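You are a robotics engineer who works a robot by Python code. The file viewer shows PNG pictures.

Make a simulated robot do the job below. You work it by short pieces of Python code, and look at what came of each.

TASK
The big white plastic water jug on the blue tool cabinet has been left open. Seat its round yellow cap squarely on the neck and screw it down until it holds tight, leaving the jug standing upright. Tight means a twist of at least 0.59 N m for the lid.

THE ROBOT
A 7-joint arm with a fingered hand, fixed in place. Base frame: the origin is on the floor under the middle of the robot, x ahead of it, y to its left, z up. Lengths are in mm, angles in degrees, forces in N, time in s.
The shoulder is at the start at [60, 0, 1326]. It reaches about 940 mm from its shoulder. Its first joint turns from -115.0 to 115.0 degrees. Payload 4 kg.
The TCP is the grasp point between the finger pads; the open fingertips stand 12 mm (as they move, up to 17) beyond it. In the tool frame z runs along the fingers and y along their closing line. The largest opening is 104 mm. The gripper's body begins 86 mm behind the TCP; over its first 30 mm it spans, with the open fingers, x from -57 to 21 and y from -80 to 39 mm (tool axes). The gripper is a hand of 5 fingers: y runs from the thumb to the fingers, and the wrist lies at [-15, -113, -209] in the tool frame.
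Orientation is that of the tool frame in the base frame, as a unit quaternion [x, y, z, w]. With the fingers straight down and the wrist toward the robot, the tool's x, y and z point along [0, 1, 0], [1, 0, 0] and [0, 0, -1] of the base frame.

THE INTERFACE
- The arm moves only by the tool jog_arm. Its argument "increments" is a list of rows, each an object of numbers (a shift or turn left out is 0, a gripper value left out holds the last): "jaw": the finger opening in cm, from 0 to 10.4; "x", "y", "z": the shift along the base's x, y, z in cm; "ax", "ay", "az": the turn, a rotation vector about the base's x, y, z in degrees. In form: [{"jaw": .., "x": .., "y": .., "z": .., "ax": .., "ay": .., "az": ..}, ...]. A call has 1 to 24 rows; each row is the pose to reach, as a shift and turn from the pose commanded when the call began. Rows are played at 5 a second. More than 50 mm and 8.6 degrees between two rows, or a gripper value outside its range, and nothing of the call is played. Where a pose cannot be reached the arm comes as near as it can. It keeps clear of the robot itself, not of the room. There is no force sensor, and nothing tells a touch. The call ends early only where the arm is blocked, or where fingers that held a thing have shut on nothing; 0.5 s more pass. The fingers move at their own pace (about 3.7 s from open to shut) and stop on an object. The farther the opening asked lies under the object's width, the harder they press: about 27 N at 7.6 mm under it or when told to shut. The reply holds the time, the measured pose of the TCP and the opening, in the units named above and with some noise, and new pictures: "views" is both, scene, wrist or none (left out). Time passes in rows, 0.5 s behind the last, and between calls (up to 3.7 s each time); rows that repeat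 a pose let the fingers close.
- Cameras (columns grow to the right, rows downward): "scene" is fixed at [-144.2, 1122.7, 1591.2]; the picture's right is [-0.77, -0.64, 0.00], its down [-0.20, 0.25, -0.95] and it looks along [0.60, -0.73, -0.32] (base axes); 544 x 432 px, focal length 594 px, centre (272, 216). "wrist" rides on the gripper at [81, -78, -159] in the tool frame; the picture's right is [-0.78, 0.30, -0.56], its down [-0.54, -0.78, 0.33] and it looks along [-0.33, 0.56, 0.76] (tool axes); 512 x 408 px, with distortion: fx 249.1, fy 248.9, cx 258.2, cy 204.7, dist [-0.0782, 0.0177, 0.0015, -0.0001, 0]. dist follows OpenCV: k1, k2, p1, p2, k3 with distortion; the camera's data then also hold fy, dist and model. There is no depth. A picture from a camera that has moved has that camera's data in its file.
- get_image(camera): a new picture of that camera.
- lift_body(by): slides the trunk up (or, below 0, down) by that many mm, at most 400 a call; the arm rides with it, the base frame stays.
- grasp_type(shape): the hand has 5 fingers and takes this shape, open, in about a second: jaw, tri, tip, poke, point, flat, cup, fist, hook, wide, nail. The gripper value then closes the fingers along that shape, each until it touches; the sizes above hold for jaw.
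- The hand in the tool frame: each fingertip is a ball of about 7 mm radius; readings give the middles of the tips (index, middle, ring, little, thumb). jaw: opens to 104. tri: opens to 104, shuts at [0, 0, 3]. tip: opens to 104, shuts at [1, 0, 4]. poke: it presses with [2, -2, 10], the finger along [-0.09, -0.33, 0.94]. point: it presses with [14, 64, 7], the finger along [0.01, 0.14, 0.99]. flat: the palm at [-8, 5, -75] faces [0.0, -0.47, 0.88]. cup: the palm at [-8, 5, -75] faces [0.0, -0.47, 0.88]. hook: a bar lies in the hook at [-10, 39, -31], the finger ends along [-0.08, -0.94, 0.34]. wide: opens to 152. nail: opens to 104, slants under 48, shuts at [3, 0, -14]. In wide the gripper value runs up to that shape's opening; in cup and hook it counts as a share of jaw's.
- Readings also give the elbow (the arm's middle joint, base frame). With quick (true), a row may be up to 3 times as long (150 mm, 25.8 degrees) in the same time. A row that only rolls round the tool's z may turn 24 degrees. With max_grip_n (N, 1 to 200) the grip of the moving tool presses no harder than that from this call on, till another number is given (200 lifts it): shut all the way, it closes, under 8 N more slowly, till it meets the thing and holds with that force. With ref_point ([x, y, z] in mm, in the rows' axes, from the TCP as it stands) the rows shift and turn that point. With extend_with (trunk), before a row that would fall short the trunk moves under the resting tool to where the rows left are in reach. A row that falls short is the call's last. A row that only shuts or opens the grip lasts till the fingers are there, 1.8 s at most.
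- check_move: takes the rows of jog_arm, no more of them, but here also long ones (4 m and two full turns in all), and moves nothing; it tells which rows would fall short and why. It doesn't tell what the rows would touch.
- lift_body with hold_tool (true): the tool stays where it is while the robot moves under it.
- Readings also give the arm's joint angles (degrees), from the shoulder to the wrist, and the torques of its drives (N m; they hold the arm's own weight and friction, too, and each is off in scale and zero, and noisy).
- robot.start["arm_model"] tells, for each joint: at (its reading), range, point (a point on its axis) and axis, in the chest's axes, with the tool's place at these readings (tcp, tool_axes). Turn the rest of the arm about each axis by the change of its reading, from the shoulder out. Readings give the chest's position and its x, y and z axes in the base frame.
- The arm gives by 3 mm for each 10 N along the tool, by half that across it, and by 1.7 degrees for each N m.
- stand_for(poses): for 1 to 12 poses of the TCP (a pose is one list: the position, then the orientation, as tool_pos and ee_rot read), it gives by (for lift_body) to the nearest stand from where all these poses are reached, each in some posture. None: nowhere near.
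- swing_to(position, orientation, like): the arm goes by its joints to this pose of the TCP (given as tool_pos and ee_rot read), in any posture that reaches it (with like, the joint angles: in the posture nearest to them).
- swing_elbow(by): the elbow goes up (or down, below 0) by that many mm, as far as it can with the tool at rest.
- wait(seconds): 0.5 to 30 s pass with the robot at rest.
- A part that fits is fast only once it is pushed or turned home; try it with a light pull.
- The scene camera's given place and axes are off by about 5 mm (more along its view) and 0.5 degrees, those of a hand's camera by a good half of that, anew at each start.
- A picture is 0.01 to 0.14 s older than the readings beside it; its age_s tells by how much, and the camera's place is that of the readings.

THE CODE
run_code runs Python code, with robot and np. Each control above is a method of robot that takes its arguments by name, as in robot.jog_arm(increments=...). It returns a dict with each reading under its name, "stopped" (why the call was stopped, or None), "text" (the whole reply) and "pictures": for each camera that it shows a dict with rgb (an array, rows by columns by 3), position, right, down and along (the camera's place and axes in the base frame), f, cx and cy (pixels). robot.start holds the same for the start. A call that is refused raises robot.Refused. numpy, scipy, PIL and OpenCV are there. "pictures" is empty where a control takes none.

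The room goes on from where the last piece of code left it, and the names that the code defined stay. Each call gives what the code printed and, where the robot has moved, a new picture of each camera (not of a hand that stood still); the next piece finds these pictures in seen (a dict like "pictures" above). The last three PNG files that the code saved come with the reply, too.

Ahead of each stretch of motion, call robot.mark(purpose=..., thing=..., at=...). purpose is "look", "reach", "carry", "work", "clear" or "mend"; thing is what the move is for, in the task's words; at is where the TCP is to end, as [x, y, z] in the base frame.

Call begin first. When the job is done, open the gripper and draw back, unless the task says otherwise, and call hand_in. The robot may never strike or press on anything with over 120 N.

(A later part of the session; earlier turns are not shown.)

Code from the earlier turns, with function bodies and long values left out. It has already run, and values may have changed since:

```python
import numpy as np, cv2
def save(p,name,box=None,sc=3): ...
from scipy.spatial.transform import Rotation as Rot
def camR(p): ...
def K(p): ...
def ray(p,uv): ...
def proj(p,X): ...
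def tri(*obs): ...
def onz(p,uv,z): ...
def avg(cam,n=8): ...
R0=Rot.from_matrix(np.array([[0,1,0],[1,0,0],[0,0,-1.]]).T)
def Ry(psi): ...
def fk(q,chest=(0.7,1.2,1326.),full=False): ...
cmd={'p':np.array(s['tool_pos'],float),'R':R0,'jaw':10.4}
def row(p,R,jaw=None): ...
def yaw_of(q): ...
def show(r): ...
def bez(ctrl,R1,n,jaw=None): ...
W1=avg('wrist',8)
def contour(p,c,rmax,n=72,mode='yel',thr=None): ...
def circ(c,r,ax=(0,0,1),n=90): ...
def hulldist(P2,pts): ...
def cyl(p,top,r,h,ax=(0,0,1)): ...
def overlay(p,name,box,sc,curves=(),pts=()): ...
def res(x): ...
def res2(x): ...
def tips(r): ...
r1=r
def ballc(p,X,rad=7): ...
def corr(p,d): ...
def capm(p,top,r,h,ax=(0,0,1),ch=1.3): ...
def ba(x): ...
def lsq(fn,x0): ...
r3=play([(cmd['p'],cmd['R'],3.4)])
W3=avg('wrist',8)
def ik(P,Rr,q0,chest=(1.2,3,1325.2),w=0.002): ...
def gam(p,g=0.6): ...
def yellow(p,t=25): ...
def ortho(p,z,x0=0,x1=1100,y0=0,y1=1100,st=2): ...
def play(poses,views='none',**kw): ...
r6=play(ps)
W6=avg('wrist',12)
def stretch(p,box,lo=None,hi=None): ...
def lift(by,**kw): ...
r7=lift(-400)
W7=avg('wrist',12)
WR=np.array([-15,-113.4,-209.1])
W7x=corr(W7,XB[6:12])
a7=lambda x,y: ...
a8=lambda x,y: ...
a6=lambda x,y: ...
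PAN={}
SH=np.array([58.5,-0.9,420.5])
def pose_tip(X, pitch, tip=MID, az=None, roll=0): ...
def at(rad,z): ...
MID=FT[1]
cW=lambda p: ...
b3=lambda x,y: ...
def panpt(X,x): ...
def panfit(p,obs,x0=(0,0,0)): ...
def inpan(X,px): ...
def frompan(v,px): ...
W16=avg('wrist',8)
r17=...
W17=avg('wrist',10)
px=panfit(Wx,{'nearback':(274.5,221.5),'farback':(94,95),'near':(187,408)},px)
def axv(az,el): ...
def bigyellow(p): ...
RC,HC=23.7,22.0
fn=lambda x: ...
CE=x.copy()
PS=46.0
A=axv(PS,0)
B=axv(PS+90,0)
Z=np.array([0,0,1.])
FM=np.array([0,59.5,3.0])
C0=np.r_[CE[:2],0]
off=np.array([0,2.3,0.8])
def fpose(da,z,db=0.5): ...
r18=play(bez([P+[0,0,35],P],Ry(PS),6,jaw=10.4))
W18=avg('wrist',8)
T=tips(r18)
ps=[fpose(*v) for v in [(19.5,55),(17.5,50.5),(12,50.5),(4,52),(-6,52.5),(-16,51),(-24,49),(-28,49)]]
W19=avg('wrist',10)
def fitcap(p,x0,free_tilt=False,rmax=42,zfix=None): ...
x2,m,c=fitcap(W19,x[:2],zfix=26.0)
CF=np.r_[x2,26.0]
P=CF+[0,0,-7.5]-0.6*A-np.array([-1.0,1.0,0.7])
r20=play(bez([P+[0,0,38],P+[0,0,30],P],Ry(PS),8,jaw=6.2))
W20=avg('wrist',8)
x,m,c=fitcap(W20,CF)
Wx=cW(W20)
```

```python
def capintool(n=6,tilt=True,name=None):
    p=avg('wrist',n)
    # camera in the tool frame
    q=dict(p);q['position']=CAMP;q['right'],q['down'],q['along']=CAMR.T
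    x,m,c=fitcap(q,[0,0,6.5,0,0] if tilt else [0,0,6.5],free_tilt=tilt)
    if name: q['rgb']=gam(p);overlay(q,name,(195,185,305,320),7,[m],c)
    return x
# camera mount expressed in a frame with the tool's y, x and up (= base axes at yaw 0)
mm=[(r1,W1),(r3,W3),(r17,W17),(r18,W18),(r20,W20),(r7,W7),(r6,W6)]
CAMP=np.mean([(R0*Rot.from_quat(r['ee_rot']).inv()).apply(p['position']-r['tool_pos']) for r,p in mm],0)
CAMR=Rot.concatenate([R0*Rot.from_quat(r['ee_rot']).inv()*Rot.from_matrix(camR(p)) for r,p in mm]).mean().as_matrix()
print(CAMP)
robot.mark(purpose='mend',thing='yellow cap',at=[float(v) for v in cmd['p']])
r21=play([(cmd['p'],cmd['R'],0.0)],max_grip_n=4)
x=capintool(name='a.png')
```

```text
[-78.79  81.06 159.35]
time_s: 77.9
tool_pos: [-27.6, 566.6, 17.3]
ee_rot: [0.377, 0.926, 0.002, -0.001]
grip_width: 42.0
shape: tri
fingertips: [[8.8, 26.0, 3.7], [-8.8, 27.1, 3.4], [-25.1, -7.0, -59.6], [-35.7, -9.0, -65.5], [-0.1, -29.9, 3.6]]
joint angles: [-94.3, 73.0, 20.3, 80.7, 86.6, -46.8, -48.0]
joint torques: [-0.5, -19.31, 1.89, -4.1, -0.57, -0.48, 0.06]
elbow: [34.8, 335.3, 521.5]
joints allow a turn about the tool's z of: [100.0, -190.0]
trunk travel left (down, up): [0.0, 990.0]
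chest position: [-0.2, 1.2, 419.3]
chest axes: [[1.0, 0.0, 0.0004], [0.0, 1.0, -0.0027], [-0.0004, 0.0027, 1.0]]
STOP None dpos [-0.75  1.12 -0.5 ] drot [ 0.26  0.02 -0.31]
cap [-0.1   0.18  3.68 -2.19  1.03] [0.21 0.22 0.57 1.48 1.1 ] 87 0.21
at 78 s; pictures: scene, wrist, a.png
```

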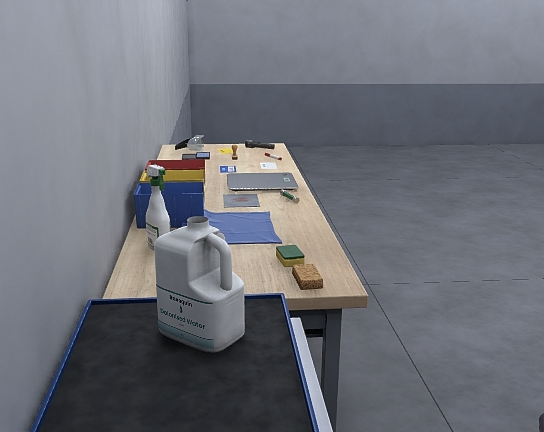

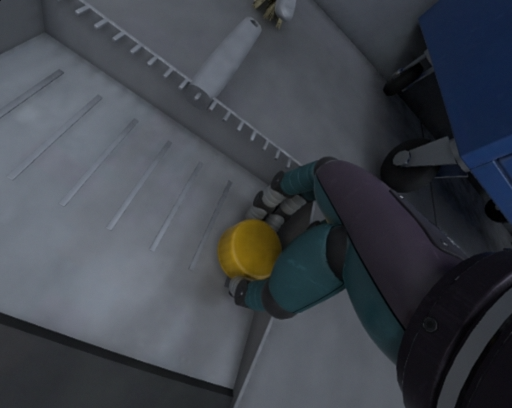

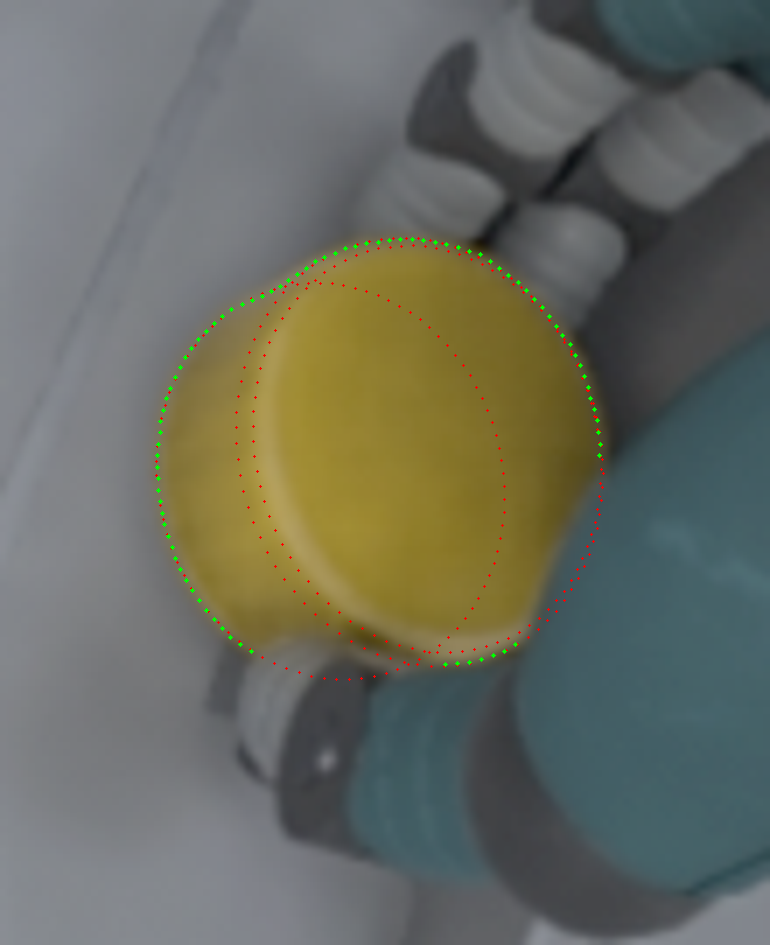

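```python
x=capintool(tilt=False)
robot.mark(purpose='mend',thing='yellow cap',at=[30,470,17])
r22=play([(cmd['p']+[0,0,z],cmd['R']) for z in [4,12,18]])
x=capintool(tilt=False);x=capintool()
r=robot.wait(seconds=4);print(r['grip_width'],r['fingertips'])
x=capintool(tilt=False);x=capintool(name='a.png')
```

```text
cap [-0.07  0.26  4.67] [0.17 0.14 0.32] 87 0.22
time_s: 78.9
tool_pos: [-26.8, 565.1, 34.8]
ee_rot: [0.377, 0.926, 0.002, -0.001]
grip_width: 42.5
shape: tri
fingertips: [[8.8, 26.0, 3.7], [-8.8, 27.1, 3.4], [-25.4, -6.6, -62.0], [-36.3, -6.7, -68.3], [1.3, -29.8, 3.2]]
joint angles: [-93.6, 70.5, 21.1, 82.4, 87.5, -47.4, -49.1]
joint torques: [0.0, -19.95, 2.17, -3.92, -0.47, -0.72, 0.01]
elbow: [38.6, 328.7, 535.0]
joints allow a turn about the tool's z of: [110.0, -200.0]
trunk travel left (down, up): [0.0, 990.0]
chest position: [-0.2, 1.2, 419.3]
chest axes: [[1.0, 0.0, 0.0004], [0.0, 1.0, -0.0027], [-0.0004, 0.0027, 1.0]]
STOP None dpos [ 0.05 -0.38 -1.  ] drot [ 0.26  0.02 -0.31]
cap [-0.72  1.09  5.97] [0.17 0.13 0.31] 88 0.23
cap [-0.95  1.09  4.75 -3.78  1.31] [0.24 0.25 0.44 1.36 1.1 ] 88 0.2
42.5 [[8.8, 26.0, 3.7], [-8.8, 27.1, 3.4], [-25.4, -6.6, -62.0], [-36.3, -6.7, -68.3], [1.3, -29.8, 3.2]]
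cap [-0.78  1.14  6.11] [0.17 0.13 0.31] 88 0.23
cap [-1.03  1.11  4.81 -3.96  1.33] [0.24 0.25 0.44 1.37 1.11] 89 0.2
at 83 s; pictures: scene, wrist, a.png
```

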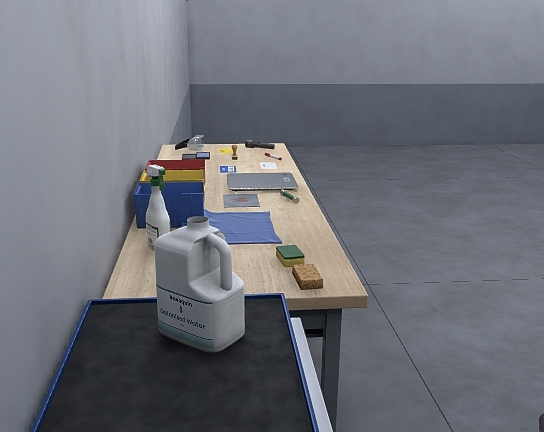

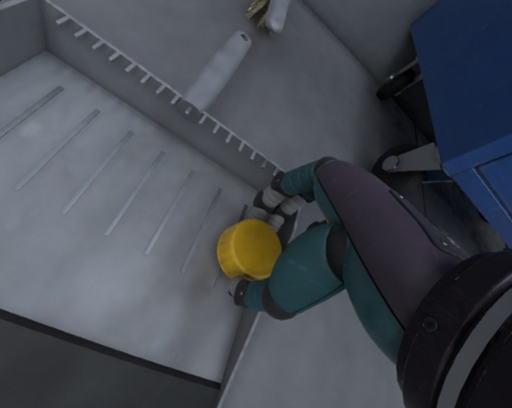

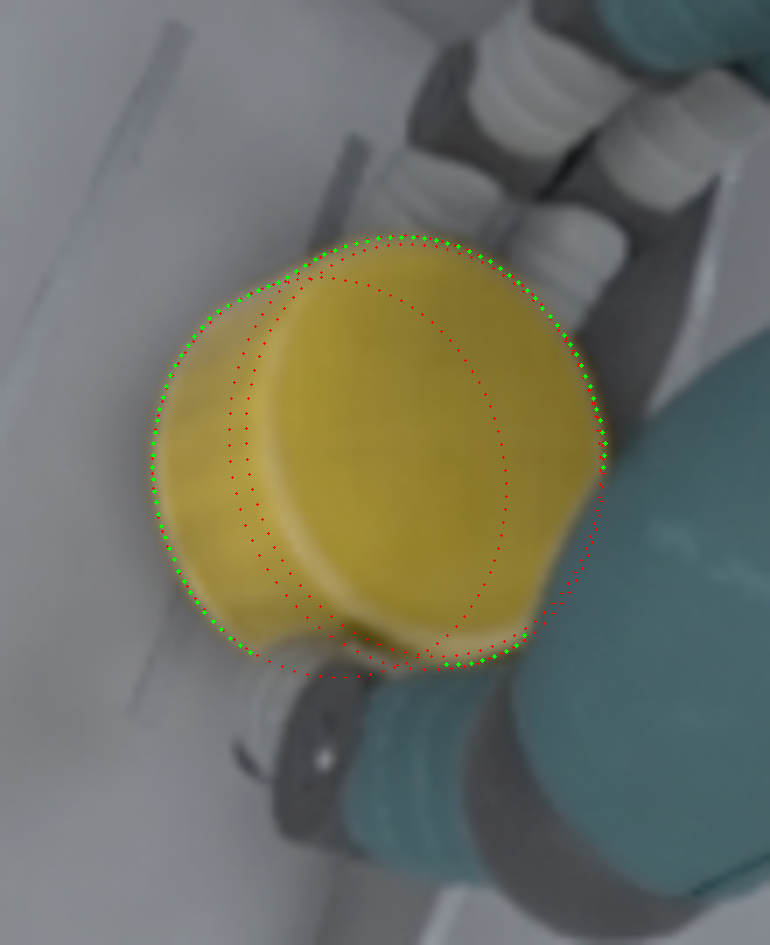

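```python
P=np.array([30,485,14.5])
ps=bez([cmd['p']+[-5,-5,75],P+[-5,10,100],P],Ry(55),12)
for p in ps:print(inpan(p[0],px))
t=robot.check_move(increments=[row(*p) for p in ps])['text'];print(t)
if t.startswith('every'):
    robot.mark(purpose='mend',thing='yellow cap',at=[30,485,14.5])
    r23=play(ps);x=capintool(tilt=False)
```

```text
[[136.54  24.36  42.42]]
[[135.34  22.89  53.4 ]]
[[133.48  18.24  67.42]]
[[130.86   8.    81.54]]
[[127.6   -8.94  90.41]]
[[124.32 -28.93  88.89]]
[[121.66 -45.98  77.97]]
[[119.75 -57.8   62.5 ]]
[[118.45 -65.06  46.39]]
[[117.6  -69.09  32.06]]
[[117.07 -71.06  21.1 ]]
[[116.81 -71.85  14.72]]
every row is in reach
fingertips at the last pose, as now bent (base frame): [[37.0, 513.0, 11.0], [52.0, 503.0, 11.0], [46.0, 467.0, 77.0], [54.0, 459.0, 83.0], [11.0, 462.0, 12.0]]
time_s: 85.7
tool_pos: [27.8, 486.3, 14.2]
ee_rot: [0.301, 0.954, 0.001, -0.002]
grip_width: 42.5
shape: tri
fingertips: [[8.8, 26.0, 3.7], [-8.8, 27.5, 2.8], [-25.4, -6.6, -62.0], [-36.3, -6.7, -68.3], [1.3, -29.8, 3.2]]
joint angles: [-87.6, 67.2, 16.8, 102.4, 60.3, -41.6, -28.8]
joint torques: [-0.08, -16.87, 1.78, -2.18, -0.42, -0.84, 0.1]
elbow: [72.7, 326.3, 557.1]
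joints allow a turn about the tool's z of: [300.0, -240.0]
trunk travel left (down, up): [0.0, 990.0]
chest position: [-0.1, 1.1, 419.8]
chest axes: [[1.0, 0.0, 0.0001], [0.0, 1.0, -0.0025], [-0.0001, 0.0025, 1.0]]
STOP None dpos [-2.2  1.3 -0.3] drot [ 0.18  0.18 -0.02]
cap [-0.63  1.    5.9 ] [0.18 0.14 0.32] 87 0.27
at 86 s; pictures: scene, wrist
```

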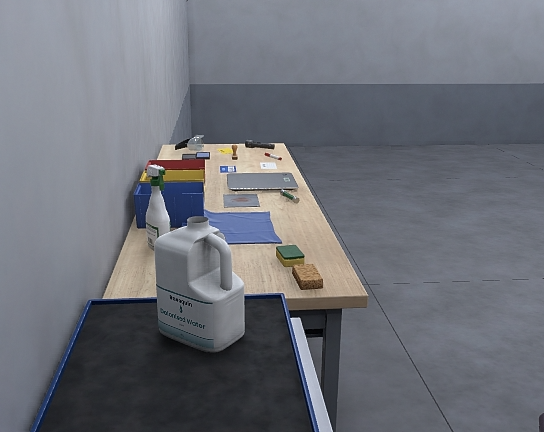

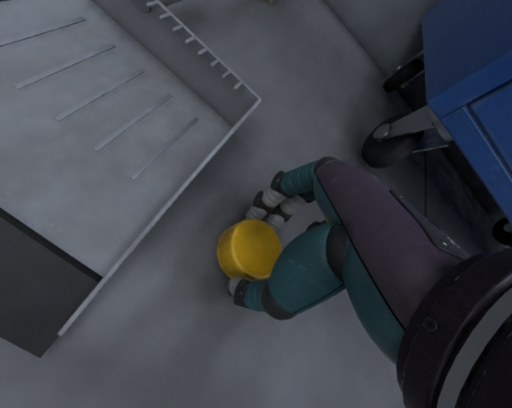

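```python
W23=avg('wrist',6)
px=panfit(cW(W23),{'nearback':(261,100),'near':(41,358)},px)
CAPFLOOR=dict(cmd);CAPFLOORm=np.array(r23['tool_pos'])
H=frompan([28,36,0],px)
P,Rr=pose_tip(H+[0,0,55],50,tip=MID,roll=3,az=99)
robot.mark(purpose='mend',thing='dustpan',at=[float(v) for v in P])
ps=[(cmd['p'],cmd['R'],6.6)]+bez([cmd['p']+[0,0,70],P+[30,20,45],P],Rr,11)
t=robot.check_move(increments=[row(*p) for p in ps])['text'];print(t,P)
if t.startswith('every'):
    r=play(ps);cmd['jaw']=6.6
    r24=robot.grasp_type(shape='flat');show(r24);print(inpan(tips(r24),px))
```

```text
pan [ -14.39 -401.77   -2.52] [-0.78  0.79  0.14 -0.27]
every row is in reach
fingertips at the last pose, as now bent (base frame): [[-123.0, 410.0, 47.0], [-105.0, 412.0, 47.0], [-85.0, 391.0, 116.0], [-74.0, 393.0, 122.0], [-109.0, 355.0, 57.0]] [-109.92  383.75   53.97]
time_s: 89.4
tool_pos: [-109.9, 384.3, 55.0]
ee_rot: [-0.053, 0.995, -0.079, -0.006]
grip_width: 66.0
shape: tri
fingertips: [[10.2, 39.8, 3.2], [-8.7, 40.1, 3.5], [-25.1, -6.9, -55.5], [-36.0, -8.2, -62.3], [-0.2, -40.3, 2.7]]
joint angles: [-92.6, 58.0, 24.3, 116.9, 45.6, -30.9, -42.0]
joint torques: [-0.72, -14.71, 3.13, -1.4, -0.44, -0.62, 0.04]
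elbow: [48.4, 299.8, 604.4]
joints allow a turn about the tool's z of: [30.0, -230.0]
trunk travel left (down, up): [0.0, 990.0]
chest position: [-0.2, 1.0, 419.8]
chest axes: [[1.0, 0.0, 0.0004], [0.0, 1.0, -0.0022], [-0.0004, 0.0022, 1.0]]
STOP None dpos [0.02 0.55 1.03] drot [ 0.19 -0.08 -0.14]
time_s: 90.3
tool_pos: [-110.1, 384.4, 54.5]
ee_rot: [-0.053, 0.995, -0.078, -0.007]
grip_width: 96.0
shape: flat
fingertips: [[11.8, 93.6, -22.3], [-11.0, 100.2, -13.1], [-32.3, 92.1, -18.5], [-56.2, 68.4, -28.1], [43.7, 54.5, -47.0]]
joint angles: [-92.5, 58.2, 24.3, 116.9, 45.5, -30.9, -41.9]
joint torques: [-0.22, -15.8, 2.97, -1.28, -0.43, -0.68, 0.08]
elbow: [48.4, 299.8, 604.4]
trunk travel left (down, up): [0.0, 990.0]
chest position: [-0.2, 1.0, 419.7]
chest axes: [[1.0, 0.0, 0.0004], [0.0, 1.0, -0.0022], [-0.0004, 0.0022, 1.0]]
STOP None dpos [-0.18  0.65  0.53] drot [ 0.3   0.04 -0.15]
[[  3.54  41.69  62.53]
 [ 23.83  30.56  51.92]
 [ 35.14  10.99  58.03]
 [ 38.74 -21.46  70.65]
 [-42.9   36.28  93.69]]
at 90 s; pictures: scene, wrist
```

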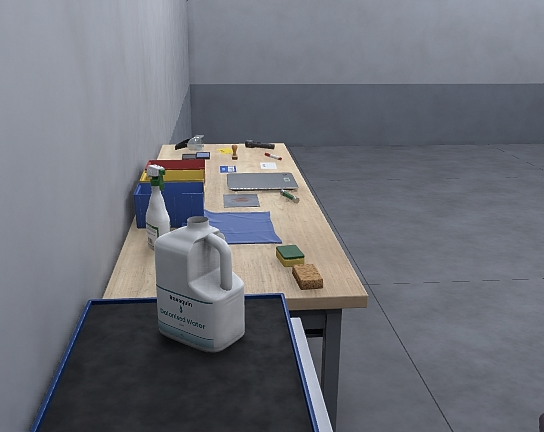

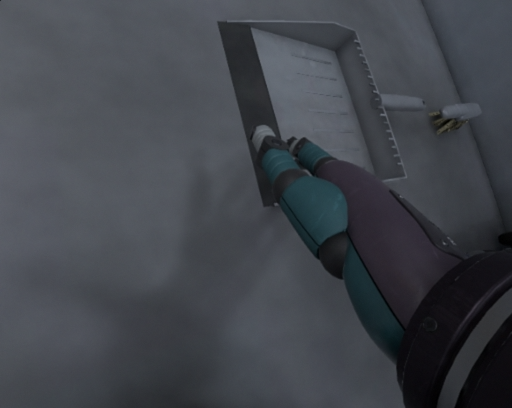

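```python
ps=[pose_tip(H+[0,0,z],pt,tip=MID,roll=3,az=99) for z,pt in [(42,48),(24,45),(12,43),(4,42)]]
dv=axv(89,0)
ps+=[pose_tip(H+[0,0,2]+dv*k,42-k/15,tip=MID,roll=3,az=99) for k in [4,12,24,39,56,73,90,105,116,120]]
t=robot.check_move(increments=[row(*p) for p in ps])['text'];print(t)
if t.startswith('every'):
    robot.mark(purpose='mend',thing='dustpan',at=[float(v) for v in ps[-1][0]])
    r25=play(ps);print(tips(r25))
    W25=avg('wrist',8);save(gam(W25),'a.png',(150,0,512,280),3)
```

```text
would fall short: row 1, 2, 3, 4, 5, 6, 7, 8, 9 (row 1: the arm would meet the robot's body; short by 9.0 mm and 1.0 degrees; another posture of the arm reaches the last pose; with extend_with the robot looks for a place from which the rows are in reach)
fingertips at the last pose, as now bent (base frame): [[-131.0, 598.0, 6.0], [-109.0, 608.0, -3.0], [-87.0, 602.0, 0.0], [-59.0, 580.0, 6.0], [-157.0, 553.0, 27.0]]
at 90 s; pictures: scene, wrist
```

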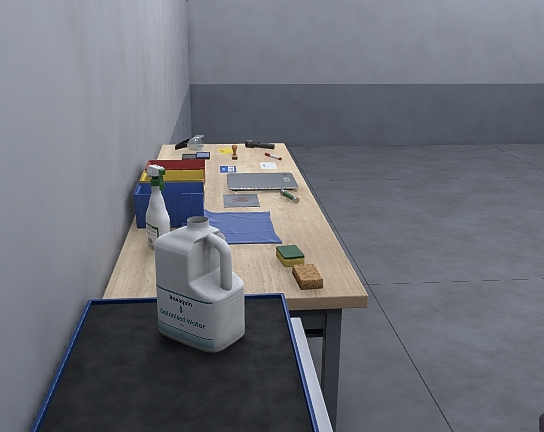

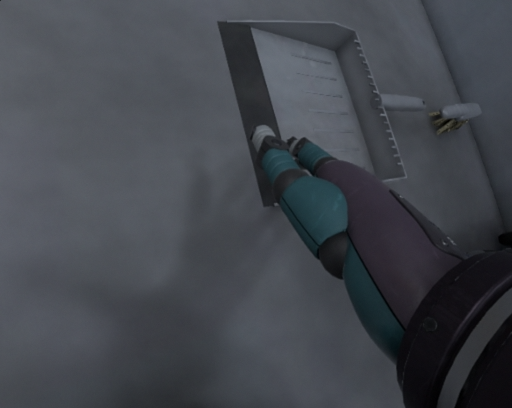

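```python
for p0 in [52,54,56,58]:
    ps=[pose_tip(H+[0,0,z],pt,tip=MID,roll=3,az=99) for z,pt in [(42,51),(24,p0-1),(13,p0),(7,p0)]]
    ps+=[pose_tip(H+[0,0,5]+dv*k,p0-k/9,tip=MID,roll=3,az=99) for k in [4,12,24,39,56,73,90,105,116,120]]
    t=robot.check_move(increments=[row(*p) for p in ps])['text'];print(p0,t)
    if t.startswith('every'):
        robot.mark(purpose='mend',thing='dustpan',at=[float(v) for v in ps[-1][0]])
        r25=play(ps);print(tips(r25))
        W25=avg('wrist',8);save(gam(W25),'a.png',(150,0,512,280),3);break
```

```text
52 every row is in reach
fingertips at the last pose, as now bent (base frame): [[-131.0, 598.0, 10.0], [-109.0, 607.0, 0.0], [-87.0, 601.0, 4.0], [-59.0, 580.0, 12.0], [-157.0, 555.0, 34.0]]
time_s: 93.8
tool_pos: [-109.4, 506.5, -14.2]
ee_rot: [-0.056, 0.998, 0.025, -0.016]
grip_width: 0.1
shape: flat
fingertips: [[10.2, 95.1, -25.3], [-10.9, 106.1, -19.0], [-33.1, 97.7, -23.9], [-54.4, 75.4, -36.4], [39.9, 55.7, -47.5]]
joint angles: [-88.8, 75.8, 23.9, 95.8, 27.3, -35.4, -38.1]
joint torques: [0.23, -16.04, 3.25, -1.68, -0.21, -0.4, 0.06]
elbow: [64.6, 340.1, 503.5]
joints allow a turn about the tool's z of: [330.0, -200.0]
trunk travel left (down, up): [0.0, 990.0]
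chest position: [-0.1, 1.0, 419.7]
chest axes: [[1.0, 0.0, 0.0003], [0.0, 1.0, -0.0022], [-0.0003, 0.0022, 1.0]]
STOP None dpos [-1.21  0.49  3.  ] drot [ 0.85 -0.04 -0.01]
[[-129.21  598.52   16.27]
 [-109.69  612.11    9.93]
 [ -86.54  606.04   13.74]
 [ -62.47  585.71   24.45]
 [-153.56  555.     37.26]]
at 94 s; pictures: scene, wrist, a.png
```

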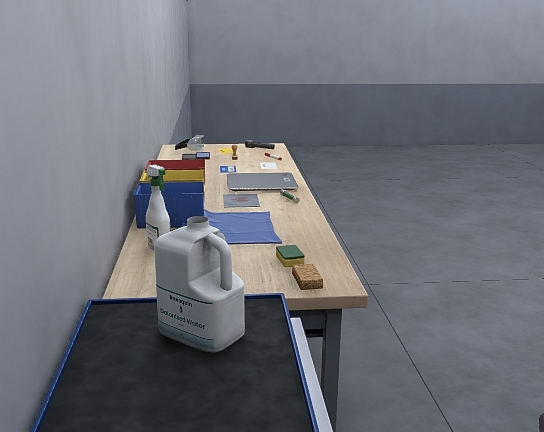

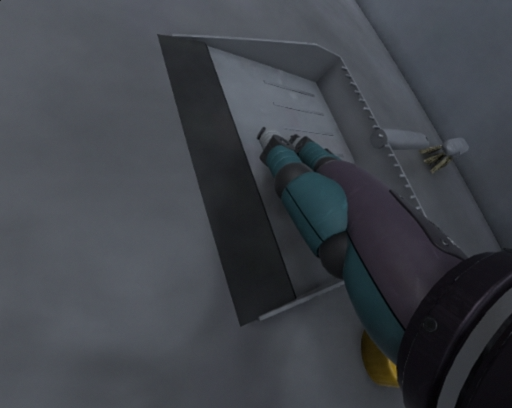

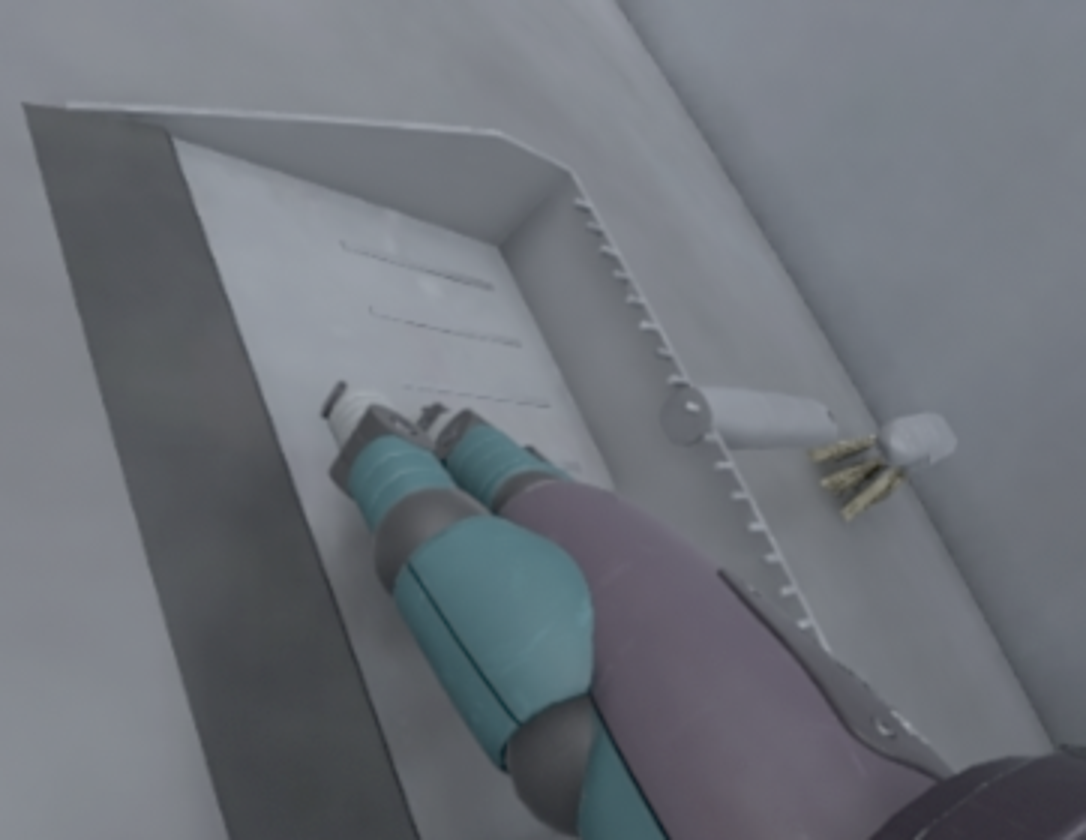

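```python
px=panfit(cW(W25),{'far':b3(23,102),'farlip2':b3(171,133),'near':(240.5,325.5)},px)
FT=np.array(r25['fingertips'])
def sim(cpath,px,ca=(45,0),com=(115,120),rho=115):
    px=np.array(px,float);ca=np.array(ca,float);d=np.array(com)-ca;D=np.linalg.norm(d);L=D+rho**2/D;beta=np.degrees(np.arctan2(d[1],d[0]))
    c=frompan([*ca,0],px)[:2];h=np.radians(50+px[2]+beta);Q=c+L*np.array([np.cos(h),np.sin(h)]);out=[]
    for tgt in cpath:
        for cc in np.linspace(c,tgt[:2],20):
            v=Q-cc;Q=cc+L*v/np.linalg.norm(v)
        c=np.array(tgt[:2]);rot=np.degrees(np.arctan2(v[1],v[0]))-50-beta
        q=np.array([0,0,rot]);q[:2]=c-frompan([*ca,0],q)[:2];out.append(q)
    return out
def cb(P,ts):
    P=np.array(P,float);from math import comb;n=len(P)-1
    return np.array([sum(comb(n,i)*t**i*(1-t)**(n-i)*P[i] for i in range(n+1)) for t in ts])
c0=frompan([45,0,0],px)[:2];c1=frompan([45,0,0],[0,0,0])[:2];print(c0,c1)
path=cb([c0,c0+[-85,60],c1+[-95,-130],c1+[0,-8]],np.linspace(0,1,13))
for c,q in zip(path,sim(path,px)):print(c,q,'handle end',frompan([338,120,0],q)[:2],'corner',frompan([225,8,0],q)[:2])
P,Rr=pose_tip(frompan([46,12,15],px),52,tip=MID,roll=6,az=90);print(inpan(P+Rr.apply(FT),px))
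```

```text
pan [ -13.93 -400.98   -2.36] [-0.88 -1.14  1.24  0.47  0.18  0.19]
[-72.58 481.85] [-60.05 884.04]
[-72.58 481.85] [ -13.93 -400.98   -2.36] handle end [ 36.17 779.2 ] corner [ 42.79 620.24]
[-92.   499.88] [ -35.26 -381.1    -5.75] handle end [ 34.13 790.29] corner [ 31.35 631.21]
[-107.76  523.41] [ -52.36 -356.13   -8.24] handle end [ 30.9  808.05] corner [ 21.19 649.25]
[-119.84  551.6 ] [ -65.27 -326.98   -9.87] handle end [ 26.85 832.18] corner [ 12.63 673.72]
[-128.22  583.6 ] [ -74.02 -294.53  -10.6 ] handle end [ 22.04 862.29] corner [  5.8  704.02]
[-132.88  618.58] [ -78.56 -259.7   -10.35] handle end [ 16.15 897.93] corner [  0.61 739.59]
[-133.82  655.69] [ -78.79 -223.41   -8.98] handle end [  8.51 938.53] corner [ -3.25 779.86]
[-131.   694.1] [ -74.57 -186.54   -6.34] handle end [ -1.89 983.2 ] corner [ -6.31 824.16]
[-124.41  732.96] [ -65.69 -149.93   -2.24] handle end [ -16.28 1030.54] corner [ -9.33 871.59]
[-114.04  771.42] [ -51.88 -114.29    3.42] handle end [ -35.78 1078.22] corner [-13.19 920.73]
[-99.87 808.65] [-32.96 -80.14  10.63] handle end [ -60.73 1122.84] corner [-18.55 969.43]
[-81.88 843.8 ] [ -8.92 -47.82  19.15] handle end [ -89.71 1160.33] corner [ -25.27 1014.86]
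[-60.05 876.04] [ 19.92 -17.62  28.45] handle end [-118.96 1187.14] corner [ -31.85 1054.  ]
[[ 25.57  22.01  25.19]
 [ 45.64  11.31  15.75]
 [ 53.41 -11.03  21.04]
 [ 51.28 -40.4   36.53]
 [-18.71  23.77  56.21]]
at 94 s; pictures: none, as the robot has not moved
```

```python
MIDu=np.array([-10.7,105.5,-18.5])
def planpush(px,ca,goal=(0,0,-5),com=(115,120),rho=115,k=0.25):
    ca=np.array(ca,float);d=np.array(com)-ca;D=np.linalg.norm(d);L=D+rho**2/D;beta=np.degrees(np.arctan2(d[1],d[0]))
    g=np.array([0,0,goal[2]],float);g[:2]=frompan([*com,0],[goal[0],goal[1],0])[:2]-frompan([*com,0],g)[:2]
    h0=axv(50+px[2]+beta,0)[:2];h1=axv(50+g[2]+beta,0)[:2]
    Q0=frompan([*ca,0],px)[:2]+L*h0;Q1=frompan([*ca,0],g)[:2]+L*h1;S=np.linalg.norm(Q1-Q0)
    Q=cb([Q0,Q0+k*S*h0,Q1-k*S*h1,Q1],np.linspace(0,1,400));T=np.gradient(Q,axis=0);T/=np.linalg.norm(T,axis=1)[:,None]
    return Q-L*T,np.degrees(np.arctan2(T[:,1],T[:,0]))-50-beta
C,rot=planpush(px,(45,-6),k=0.2)
Ls=np.r_[0,np.cumsum(np.linalg.norm(np.diff(C,axis=0),axis=1))]
for i in range(0,400,40):print(C[i],rot[i].round(1),Ls[i].round())
print(C[-1],np.linalg.norm(C[-1]-SH[:2]))
def onpath(sv,z):return np.array([np.interp(sv,Ls,C[:,0]),np.interp(sv,Ls,C[:,1]),z])
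cur=cmd['p']+cmd['R'].apply(MIDu);st=frompan([40,-16,12],px)
ps=[pose_tip(X,38.7+13.3*min(1,t*1.4),tip=MIDu,roll=3,az=99-4*t) for t,X in zip(np.linspace(0,1,10)[1:],cb([cur,cur+[0,-10,55],st+[0,0,55],st],np.linspace(0,1,10)[1:]))]
ps+=[pose_tip(onpath(k,12),52-k/11,tip=MIDu,roll=3,az=95) for k in [0,9,21,36,53,71,89,105,118,126,130]]
P,Rr=ps[9];print(inpan(P+Rr.apply(FT),px))
t=robot.check_move(increments=[row(*p) for p in ps])['text'];print(t)
if t.startswith('every'):
    robot.mark(purpose='mend',thing='dustpan',at=[float(v) for v in ps[-1][0]])
    r26=play(ps);print(tips(r26),np.interp(130,Ls,rot))
    W26=avg('wrist',8);save(gam(W26),'a.png',(150,0,512,280),3)
```

```text
[-69.08 477.49] -2.6 0.0
[-126.    494.34] -15.4 60.0
[-152.76  529.32] -21.6 105.0
[-164.21  572.13] -24.9 149.0
[-166.99  619.12] -26.5 197.0
[-164.28  667.87] -27.1 245.0
[-157.7   716.24] -26.7 294.0
[-147.79  762.18] -25.4 341.0
[-133.54  803.88] -22.5 385.0
[-110.7   840.52] -16.8 429.0
[-68.26 875.96] 885.9740344146275
[[ 23.27   3.02  21.31]
 [ 44.77  -5.19  12.59]
 [ 55.2  -26.24  18.55]
 [ 56.44 -55.34  34.63]
 [-21.69  -0.34  51.23]]
would fall short: row 7, 8, 9, 10, 11, 12, 13, 14, 15, 16 (row 7: the arm would meet the robot's body; short by 7.0 mm and 0.0 degrees; another posture of the arm reaches the last pose; with extend_with the robot looks for a place from which the rows are in reach)
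fingertips at the last pose, as now bent (base frame): [[-183.0, 544.0, 20.0], [-162.0, 555.0, 13.0], [-139.0, 547.0, 18.0], [-116.0, 526.0, 29.0], [-209.0, 502.0, 42.0]]
at 94 s; pictures: scene, wrist
```

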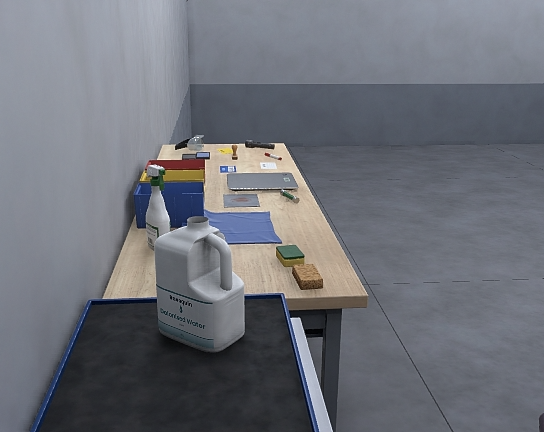

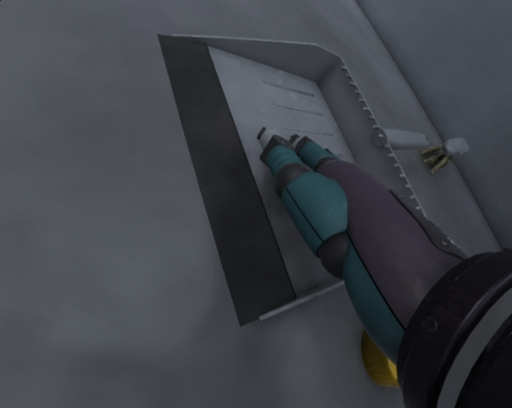

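```python
C,rot=planpush(px,(45,-6),goal=(-3,0,-8),k=0.17)
Ls=np.r_[0,np.cumsum(np.linalg.norm(np.diff(C,axis=0),axis=1))]
st=frompan([44,-16,12],px)
for p0 in [56,59,62,65]:
    ps=[pose_tip(X,38.7+(p0-38.7)*min(1,t*1.2),tip=MIDu,roll=3,az=99) for t,X in zip(np.linspace(0,1,10)[1:],cb([cur,cur+[0,-10,55],st+[0,0,55],st],np.linspace(0,1,10)[1:]))]
    ps+=[pose_tip(onpath(k,12),p0-(onpath(k,12)[1]-477)/6,tip=MIDu,roll=3,az=99) for k in [0,9,21,36,53,71,89,107,124,138,147,150]]
    t=robot.check_move(increments=[row(*p) for p in ps])['text'];print(p0,t[:150])
    if t.startswith('every'):
        robot.mark(purpose='mend',thing='dustpan',at=[float(v) for v in ps[-1][0]])
        r26=play(ps);print(tips(r26),np.interp(150,Ls,rot));pit=p0-(onpath(150,12)[1]-477)/6
        W26=avg('wrist',8);save(gam(W26),'a.png',(150,0,512,280),3);break
```

```text
56 would fall short: row 9 (row 9: the arm would meet the robot's body; short by 15.0 mm and 0.0 degrees; another posture of the arm reaches the last pos
59 every row is in reach
fingertips at the last pose, as now bent (base frame): [[-183.0, 560.0, 20.0], [-162.0, 572.0, 13.0], [-139.0, 567.0, 18.0], [-1
time_s: 98.5
tool_pos: [-163.4, 466.2, -0.7]
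ee_rot: [-0.054, 0.998, -0.019, -0.013]
grip_width: 0.1
shape: flat
fingertips: [[10.2, 95.1, -25.3], [-10.4, 106.8, -20.3], [-33.1, 97.7, -23.9], [-54.4, 75.4, -36.4], [39.9, 55.7, -47.5]]
joint angles: [-97.1, 72.3, 24.7, 98.0, 42.8, -34.5, -43.4]
joint torques: [-0.04, -18.01, 3.84, -2.3, -0.62, -0.89, 0.05]
elbow: [18.6, 333.9, 527.0]
joints allow a turn about the tool's z of: [30.0, -210.0]
trunk travel left (down, up): [0.0, 990.0]
chest position: [-0.1, 1.6, 421.3]
chest axes: [[1.0, 0.0, 0.0005], [0.0, 1.0, -0.0025], [-0.0005, 0.0025, 1.0]]
STOP None dpos [-2.71  1.96  1.16] drot [ 0.25  0.03 -0.17]
[[-183.24  560.58   21.38]
 [-164.15  574.21   15.38]
 [-140.52  567.75   18.68]
 [-116.63  548.38   31.38]
 [-207.95  519.12   45.83]] -24.391908952708118
at 98 s; pictures: scene, wrist, a.png
```

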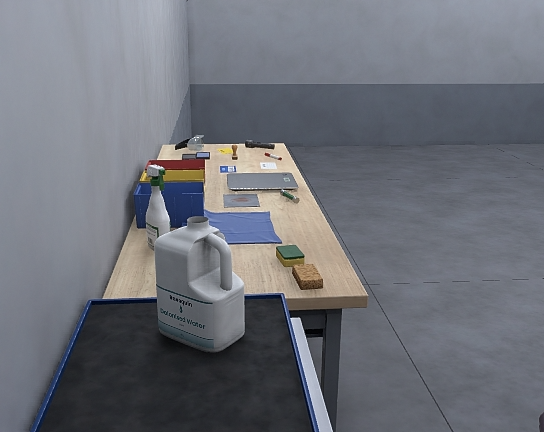

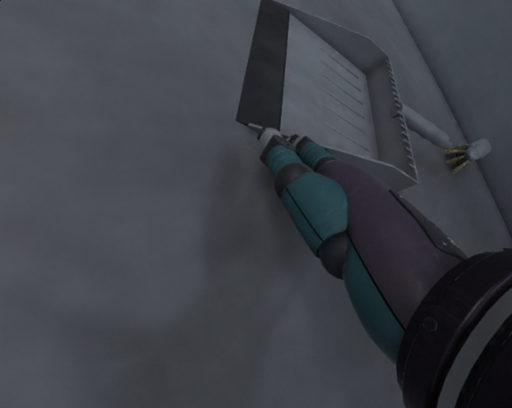

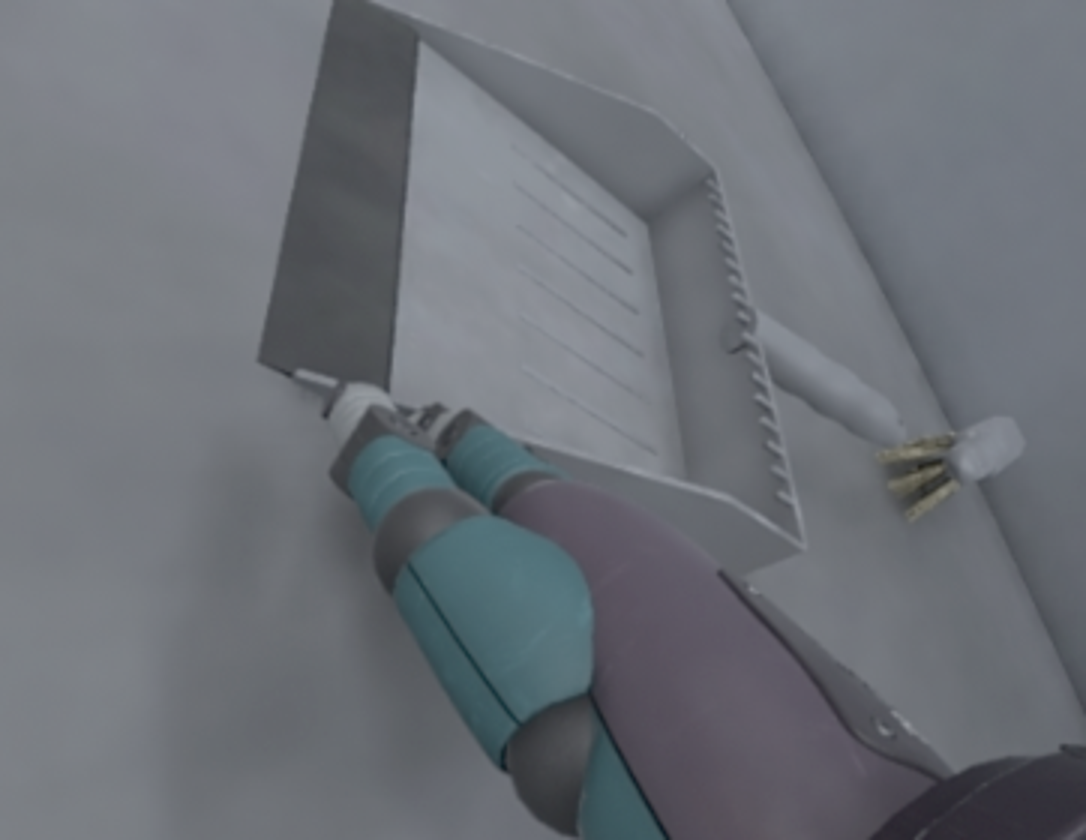

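```python
px=panfit(cW(W26),{'near':b3(257,361),'farlip2':b3(419,38),'nearback':b3(805,548)},px)
ct=inpan(tips(r26),px);print(ct)
print('COM',frompan([115,120,0],px),'goal',frompan([115,120,0],[0,0,0]),'handle end',frompan([338,120,0],px))
BR=tri((W7x,(549/2.2,577/2.2)),(cW(W17),(258,94)),(cW(W16),(1028/2.2,224/2.2)));print('brush end',BR,(proj(cW(W26),BR[0])-[150,0])*3)
C,rot=planpush(px,ct[1,:2],goal=(-3,0,-8),k=0.17)
Ls=np.r_[0,np.cumsum(np.linalg.norm(np.diff(C,axis=0),axis=1))]
for i in list(range(0,400,40))+[399]:print(C[i],rot[i].round(1),Ls[i].round())
```

```text
pan [-147.6  -293.41  -29.28] [-0.73  0.6   0.84  0.3   0.27 -0.97]
[[ 51.45 -14.75  21.6 ]
 [ 74.13  -8.74  15.61]
 [ 93.95 -23.15  18.9 ]
 [109.43 -49.72  31.6 ]
 [ 13.67 -44.77  46.05]]
COM [-171.48  709.09    0.  ] goal [-106.98 1014.8     0.  ] handle end [ 37.09 788.     0.  ]
brush end (array([ 73.12, 789.63,  67.05]), [np.float64(4.2), np.float64(0.6), np.float64(4.0)]) [[957.96 467.01]]
[-164.84  574.18] -29.4 0.0
[-195.89  594.14] -37.2 38.0
[-204.63  622.08] -40.2 67.0
[-204.56  654.74] -41.3 100.0
[-199.81  690.39] -41.6 136.0
[-192.08  727.27] -41.1 174.0
[-181.97  763.6 ] -39.9 212.0
[-169.07  797.62] -37.7 248.0
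[-151.06  827.86] -33.8 283.0
[-120.21  854.77] -26.0 324.0
[-55.54 891.18] -8.4 399.0
at 98 s; pictures: none, as the robot has not moved
```

```python
def pinchpose(px,z=18.5,a=66,tin=24,tb=7):
    ang=50+px[2];Av=axv(ang,0);Bv=axv(ang+90,0)
    Rr=Rot.from_rotvec(-Bv*np.radians(tin))*Rot.from_rotvec(Av*np.radians(tb))*Ry(ang+90)
    return frompan([a,0.5,z],px),Rr
def pan_from_com(c,rot):
    g=np.array([0,0,rot],float);g[:2]=np.array(c)-frompan([115,120,0],g)[:2];return g
P,Rr=pinchpose(px);print(inpan(P+Rr.apply([WR,[8,8,4],[-8,8,4],[0,-8,3]]),px))
com0=frompan([115,120,0],px)[:2]
ts=np.linspace(0,1,15)[1:];es=0.3*ts+0.7*(3*ts**2-2*ts**3)
coms=cb([com0,com0+[25,125],[-88,915]],es)
pxs=[pan_from_com(c,px[2]+(-7-px[2])*e) for c,e in zip(coms,es)]
def dbrush(X):
    d=axv(55,0)[:2];v=X[:2]-BR[0][:2];t=np.clip(v@d,11,280);return np.linalg.norm(v-t*d).round()
print([(dbrush(frompan([330,120,0],q)),min(dbrush(frompan([a,0,0],q)) for a in range(60,226,15))) for q in pxs])
rows=[row(*pinchpose(px,85)),row(P,Rr)]+[row(*pinchpose(q)) for q in pxs]
t=robot.check_move(increments=rows)['text'];print(t)
if t.startswith('every'):
    Ph,_=pinchpose(px,85)
    robot.mark(purpose='mend',thing='dustpan',at=[float(v) for v in P])
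    r=play(bez([cmd['p']+[0,-10,70],Ph],Rr,8))
    r=robot.grasp_type(shape='tri');cmd['jaw']=6.6
    r27=play([(pinchpose(px,z)[0],Rr,j) for z,j in [(80,5),(70,4),(58,3.4),(46,3.4),(35,3.4),(26,3.4),(20.5,3.4),(18,3.4)]])
    print(inpan(tips(r27),px))
```

```text
[[   0.91 -137.54  201.79]
 [  59.91    8.93   12.73]
 [  74.53    8.93   19.24]
 [  67.61   -7.07   15.11]]
[(np.float64(49.0), np.float64(185.0)), (np.float64(50.0), np.float64(170.0)), (np.float64(57.0), np.float64(151.0)), (np.float64(69.0), np.float64(129.0)), (np.float64(82.0), np.float64(106.0)), (np.float64(95.0), np.float64(84.0)), (np.float64(108.0), np.float64(64.0)), (np.float64(119.0), np.float64(51.0)), (np.float64(130.0), np.float64(51.0)), (np.float64(139.0), np.float64(55.0)), (np.float64(147.0), np.float64(58.0)), (np.float64(152.0), np.float64(61.0)), (np.float64(157.0), np.float64(63.0)), (np.float64(159.0), np.float64(64.0))]
every row is in reach
fingertips at the last pose, as now bent (base frame): [[-125.0, 846.0, 48.0], [-117.0, 868.0, 53.0], [-97.0, 875.0, 65.0], [-69.0, 869.0, 83.0], [-120.0, 792.0, 52.0]]
time_s: 100.4
tool_pos: [-176.6, 581.8, 86.0]
ee_rot: [-0.189, 0.958, 0.095, 0.194]
grip_width: 0.1
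shape: flat
fingertips: [[10.2, 95.1, -25.3], [-10.5, 106.5, -19.1], [-33.1, 97.7, -23.9], [-54.4, 75.4, -36.4], [39.9, 55.7, -47.5]]
joint angles: [-100.4, 69.0, 28.4, 84.7, 55.3, -42.8, -86.3]
joint torques: [-0.81, -19.09, 3.64, -4.58, -0.75, -0.53, 0.13]
elbow: [0.3, 320.6, 544.2]
joints allow a turn about the tool's z of: [20.0, -30.0]
trunk travel left (down, up): [0.0, 990.0]
chest position: [-0.5, 2.6, 419.6]
chest axes: [[1.0, 0.0, 0.0007], [0.0, 1.0, -0.0026], [-0.0007, 0.0026, 1.0]]
STOP None dpos [-1.57  1.82  1.  ] drot [-0.12 -0.1   0.07]
time_s: 103.5
tool_pos: [-176.6, 581.9, 18.1]
ee_rot: [-0.189, 0.958, 0.096, 0.193]
grip_width: 35.0
shape: tri
fingertips: [[7.8, 24.3, 3.4], [-8.8, 23.9, 3.7], [-25.3, -6.5, -54.7], [-36.0, -8.1, -62.6], [-0.2, -24.9, 2.8]]
joint angles: [-100.9, 78.9, 28.1, 78.8, 48.1, -44.1, -82.1]
joint torques: [-0.17, -19.95, 3.7, -4.03, -0.7, -0.64, 0.16]
elbow: [-6.8, 337.8, 487.3]
joints allow a turn about the tool's z of: [20.0, -30.0]
trunk travel left (down, up): [0.0, 990.0]
chest position: [0.4, 1.8, 419.0]
chest axes: [[1.0, 0.0, 0.0007], [0.0, 1.0, -0.0027], [-0.0007, 0.0027, 1.0]]
STOP None dpos [-1.57  1.92  0.1 ] drot [-0.03  0.03  0.1 ]
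[[ 58.2   27.37  14.77]
 [ 73.51  27.04  21.19]
 [ 66.62 -10.24  77.49]
 [ 73.3  -12.78  88.82]
 [ 67.79 -21.52  13.1 ]]
at 104 s; pictures: scene, wrist
```

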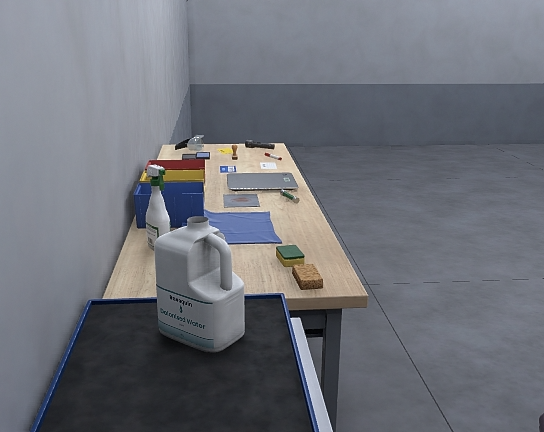

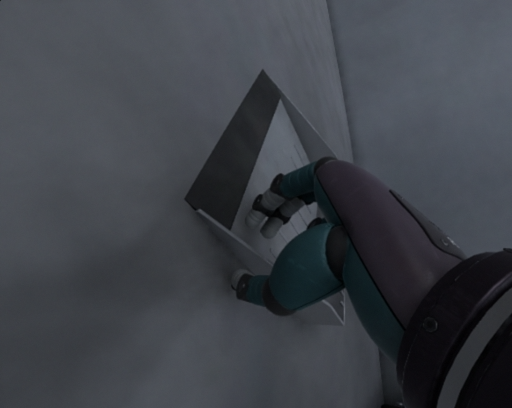

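```python
robot.mark(purpose='mend',thing='dustpan',at=[float(v) for v in pinchpose(pxs[-1])[0]])
r28=play([(cmd['p'],cmd['R'],0.0)]+[pinchpose(q,18)+(0.0,) for q in pxs[:5]],max_grip_n=16)
W28=avg('wrist',6);Wx=cW(W28);Wx['rgb']=gam(W28)
overlay(Wx,'a.png',(150,30,420,350),3,[],proj(Wx,[panpt(PAN[k],pxs[4]) for k in ['near','far','farlip2','nearback']]))
```

```text
time_s: 106.8
tool_pos: [-143.1, 655.2, 19.6]
ee_rot: [-0.248, 0.945, 0.107, 0.186]
grip_width: 0.0
shape: tri
fingertips: [[7.6, 4.2, 2.9], [-9.5, 2.8, 4.7], [-24.6, -4.7, -64.7], [-36.2, -6.2, -70.4], [-0.2, -9.4, 3.2]]
joint angles: [-96.7, 81.0, 24.8, 68.0, 45.3, -28.5, -89.7]
joint torques: [1.74, -18.9, 1.43, -5.05, -0.41, -0.71, 0.04]
elbow: [20.2, 342.7, 476.0]
joints allow a turn about the tool's z of: [50.0, -20.0]
trunk travel left (down, up): [0.0, 990.0]
chest position: [0.5, 1.7, 419.1]
chest axes: [[1.0, 0.0001, 0.0005], [-0.0001, 1.0, -0.0024], [-0.0005, 0.0024, 1.0]]
STOP None dpos [-2.49  1.16  1.6 ] drot [-0.15  0.09  0.25]
at 107 s; pictures: scene, wrist, a.png
```

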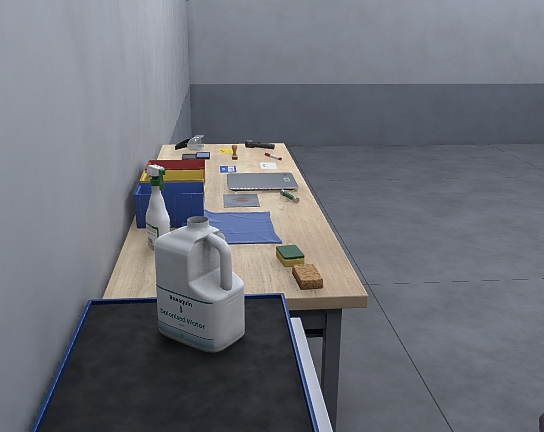

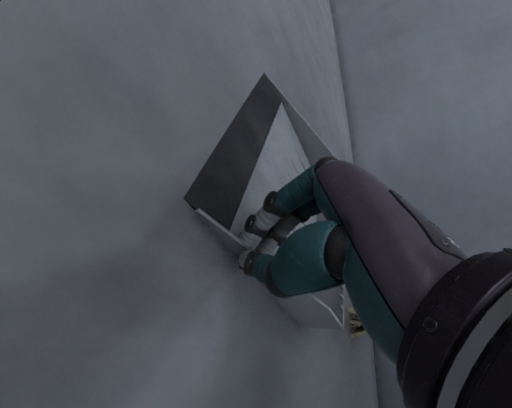

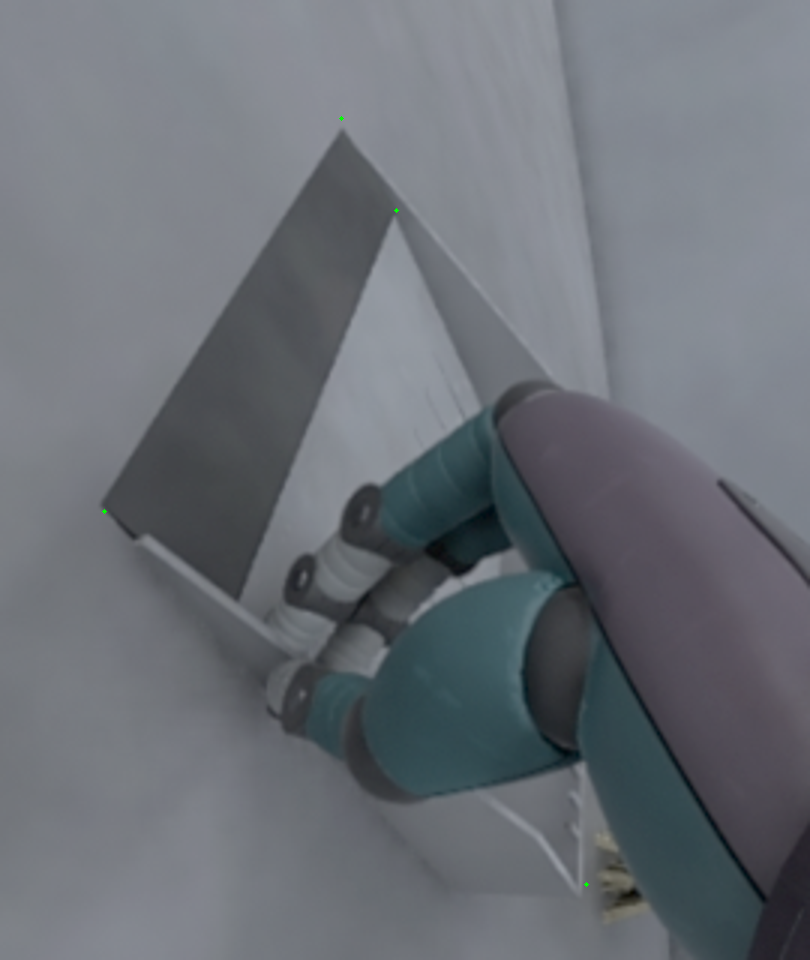

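```python
mid=(pxs[4]+pxs[5])/2
r29=play([pinchpose(q,18)+(0.0,) for q in [mid]+pxs[5:]])
W29=avg('wrist',6);Wx=cW(W29);Wx['rgb']=gam(W29)
overlay(Wx,'a.png',(150,30,420,350),3,[],proj(Wx,[panpt(PAN[k],pxs[-1]) for k in ['near','far','farlip2','nearback']]))
```

```text
time_s: 109.3
tool_pos: [-43.4, 795.5, 20.0]
ee_rot: [-0.37, 0.904, 0.129, 0.17]
grip_width: 0.0
shape: tri
fingertips: [[7.4, 2.6, 3.7], [-8.9, 3.8, 4.4], [-24.9, -3.7, -65.7], [-36.2, -6.2, -70.4], [-0.2, -9.4, 3.2]]
joint angles: [-96.1, 96.9, -5.3, 22.7, 50.6, 17.8, -86.7]
joint torques: [0.66, -23.52, -0.01, -8.7, 0.23, -0.97, 0.07]
elbow: [26.0, 347.7, 375.4]
joints allow a turn about the tool's z of: [70.0, -10.0]
trunk travel left (down, up): [0.0, 990.0]
chest position: [0.6, 2.0, 419.0]
chest axes: [[1.0, -0.0001, 0.0003], [0.0001, 1.0, -0.0031], [-0.0003, 0.0031, 1.0]]
STOP None dpos [-1.06  1.31  2.  ] drot [-0.33  0.01 -0.01]
at 109 s; pictures: scene, wrist, a.png
```

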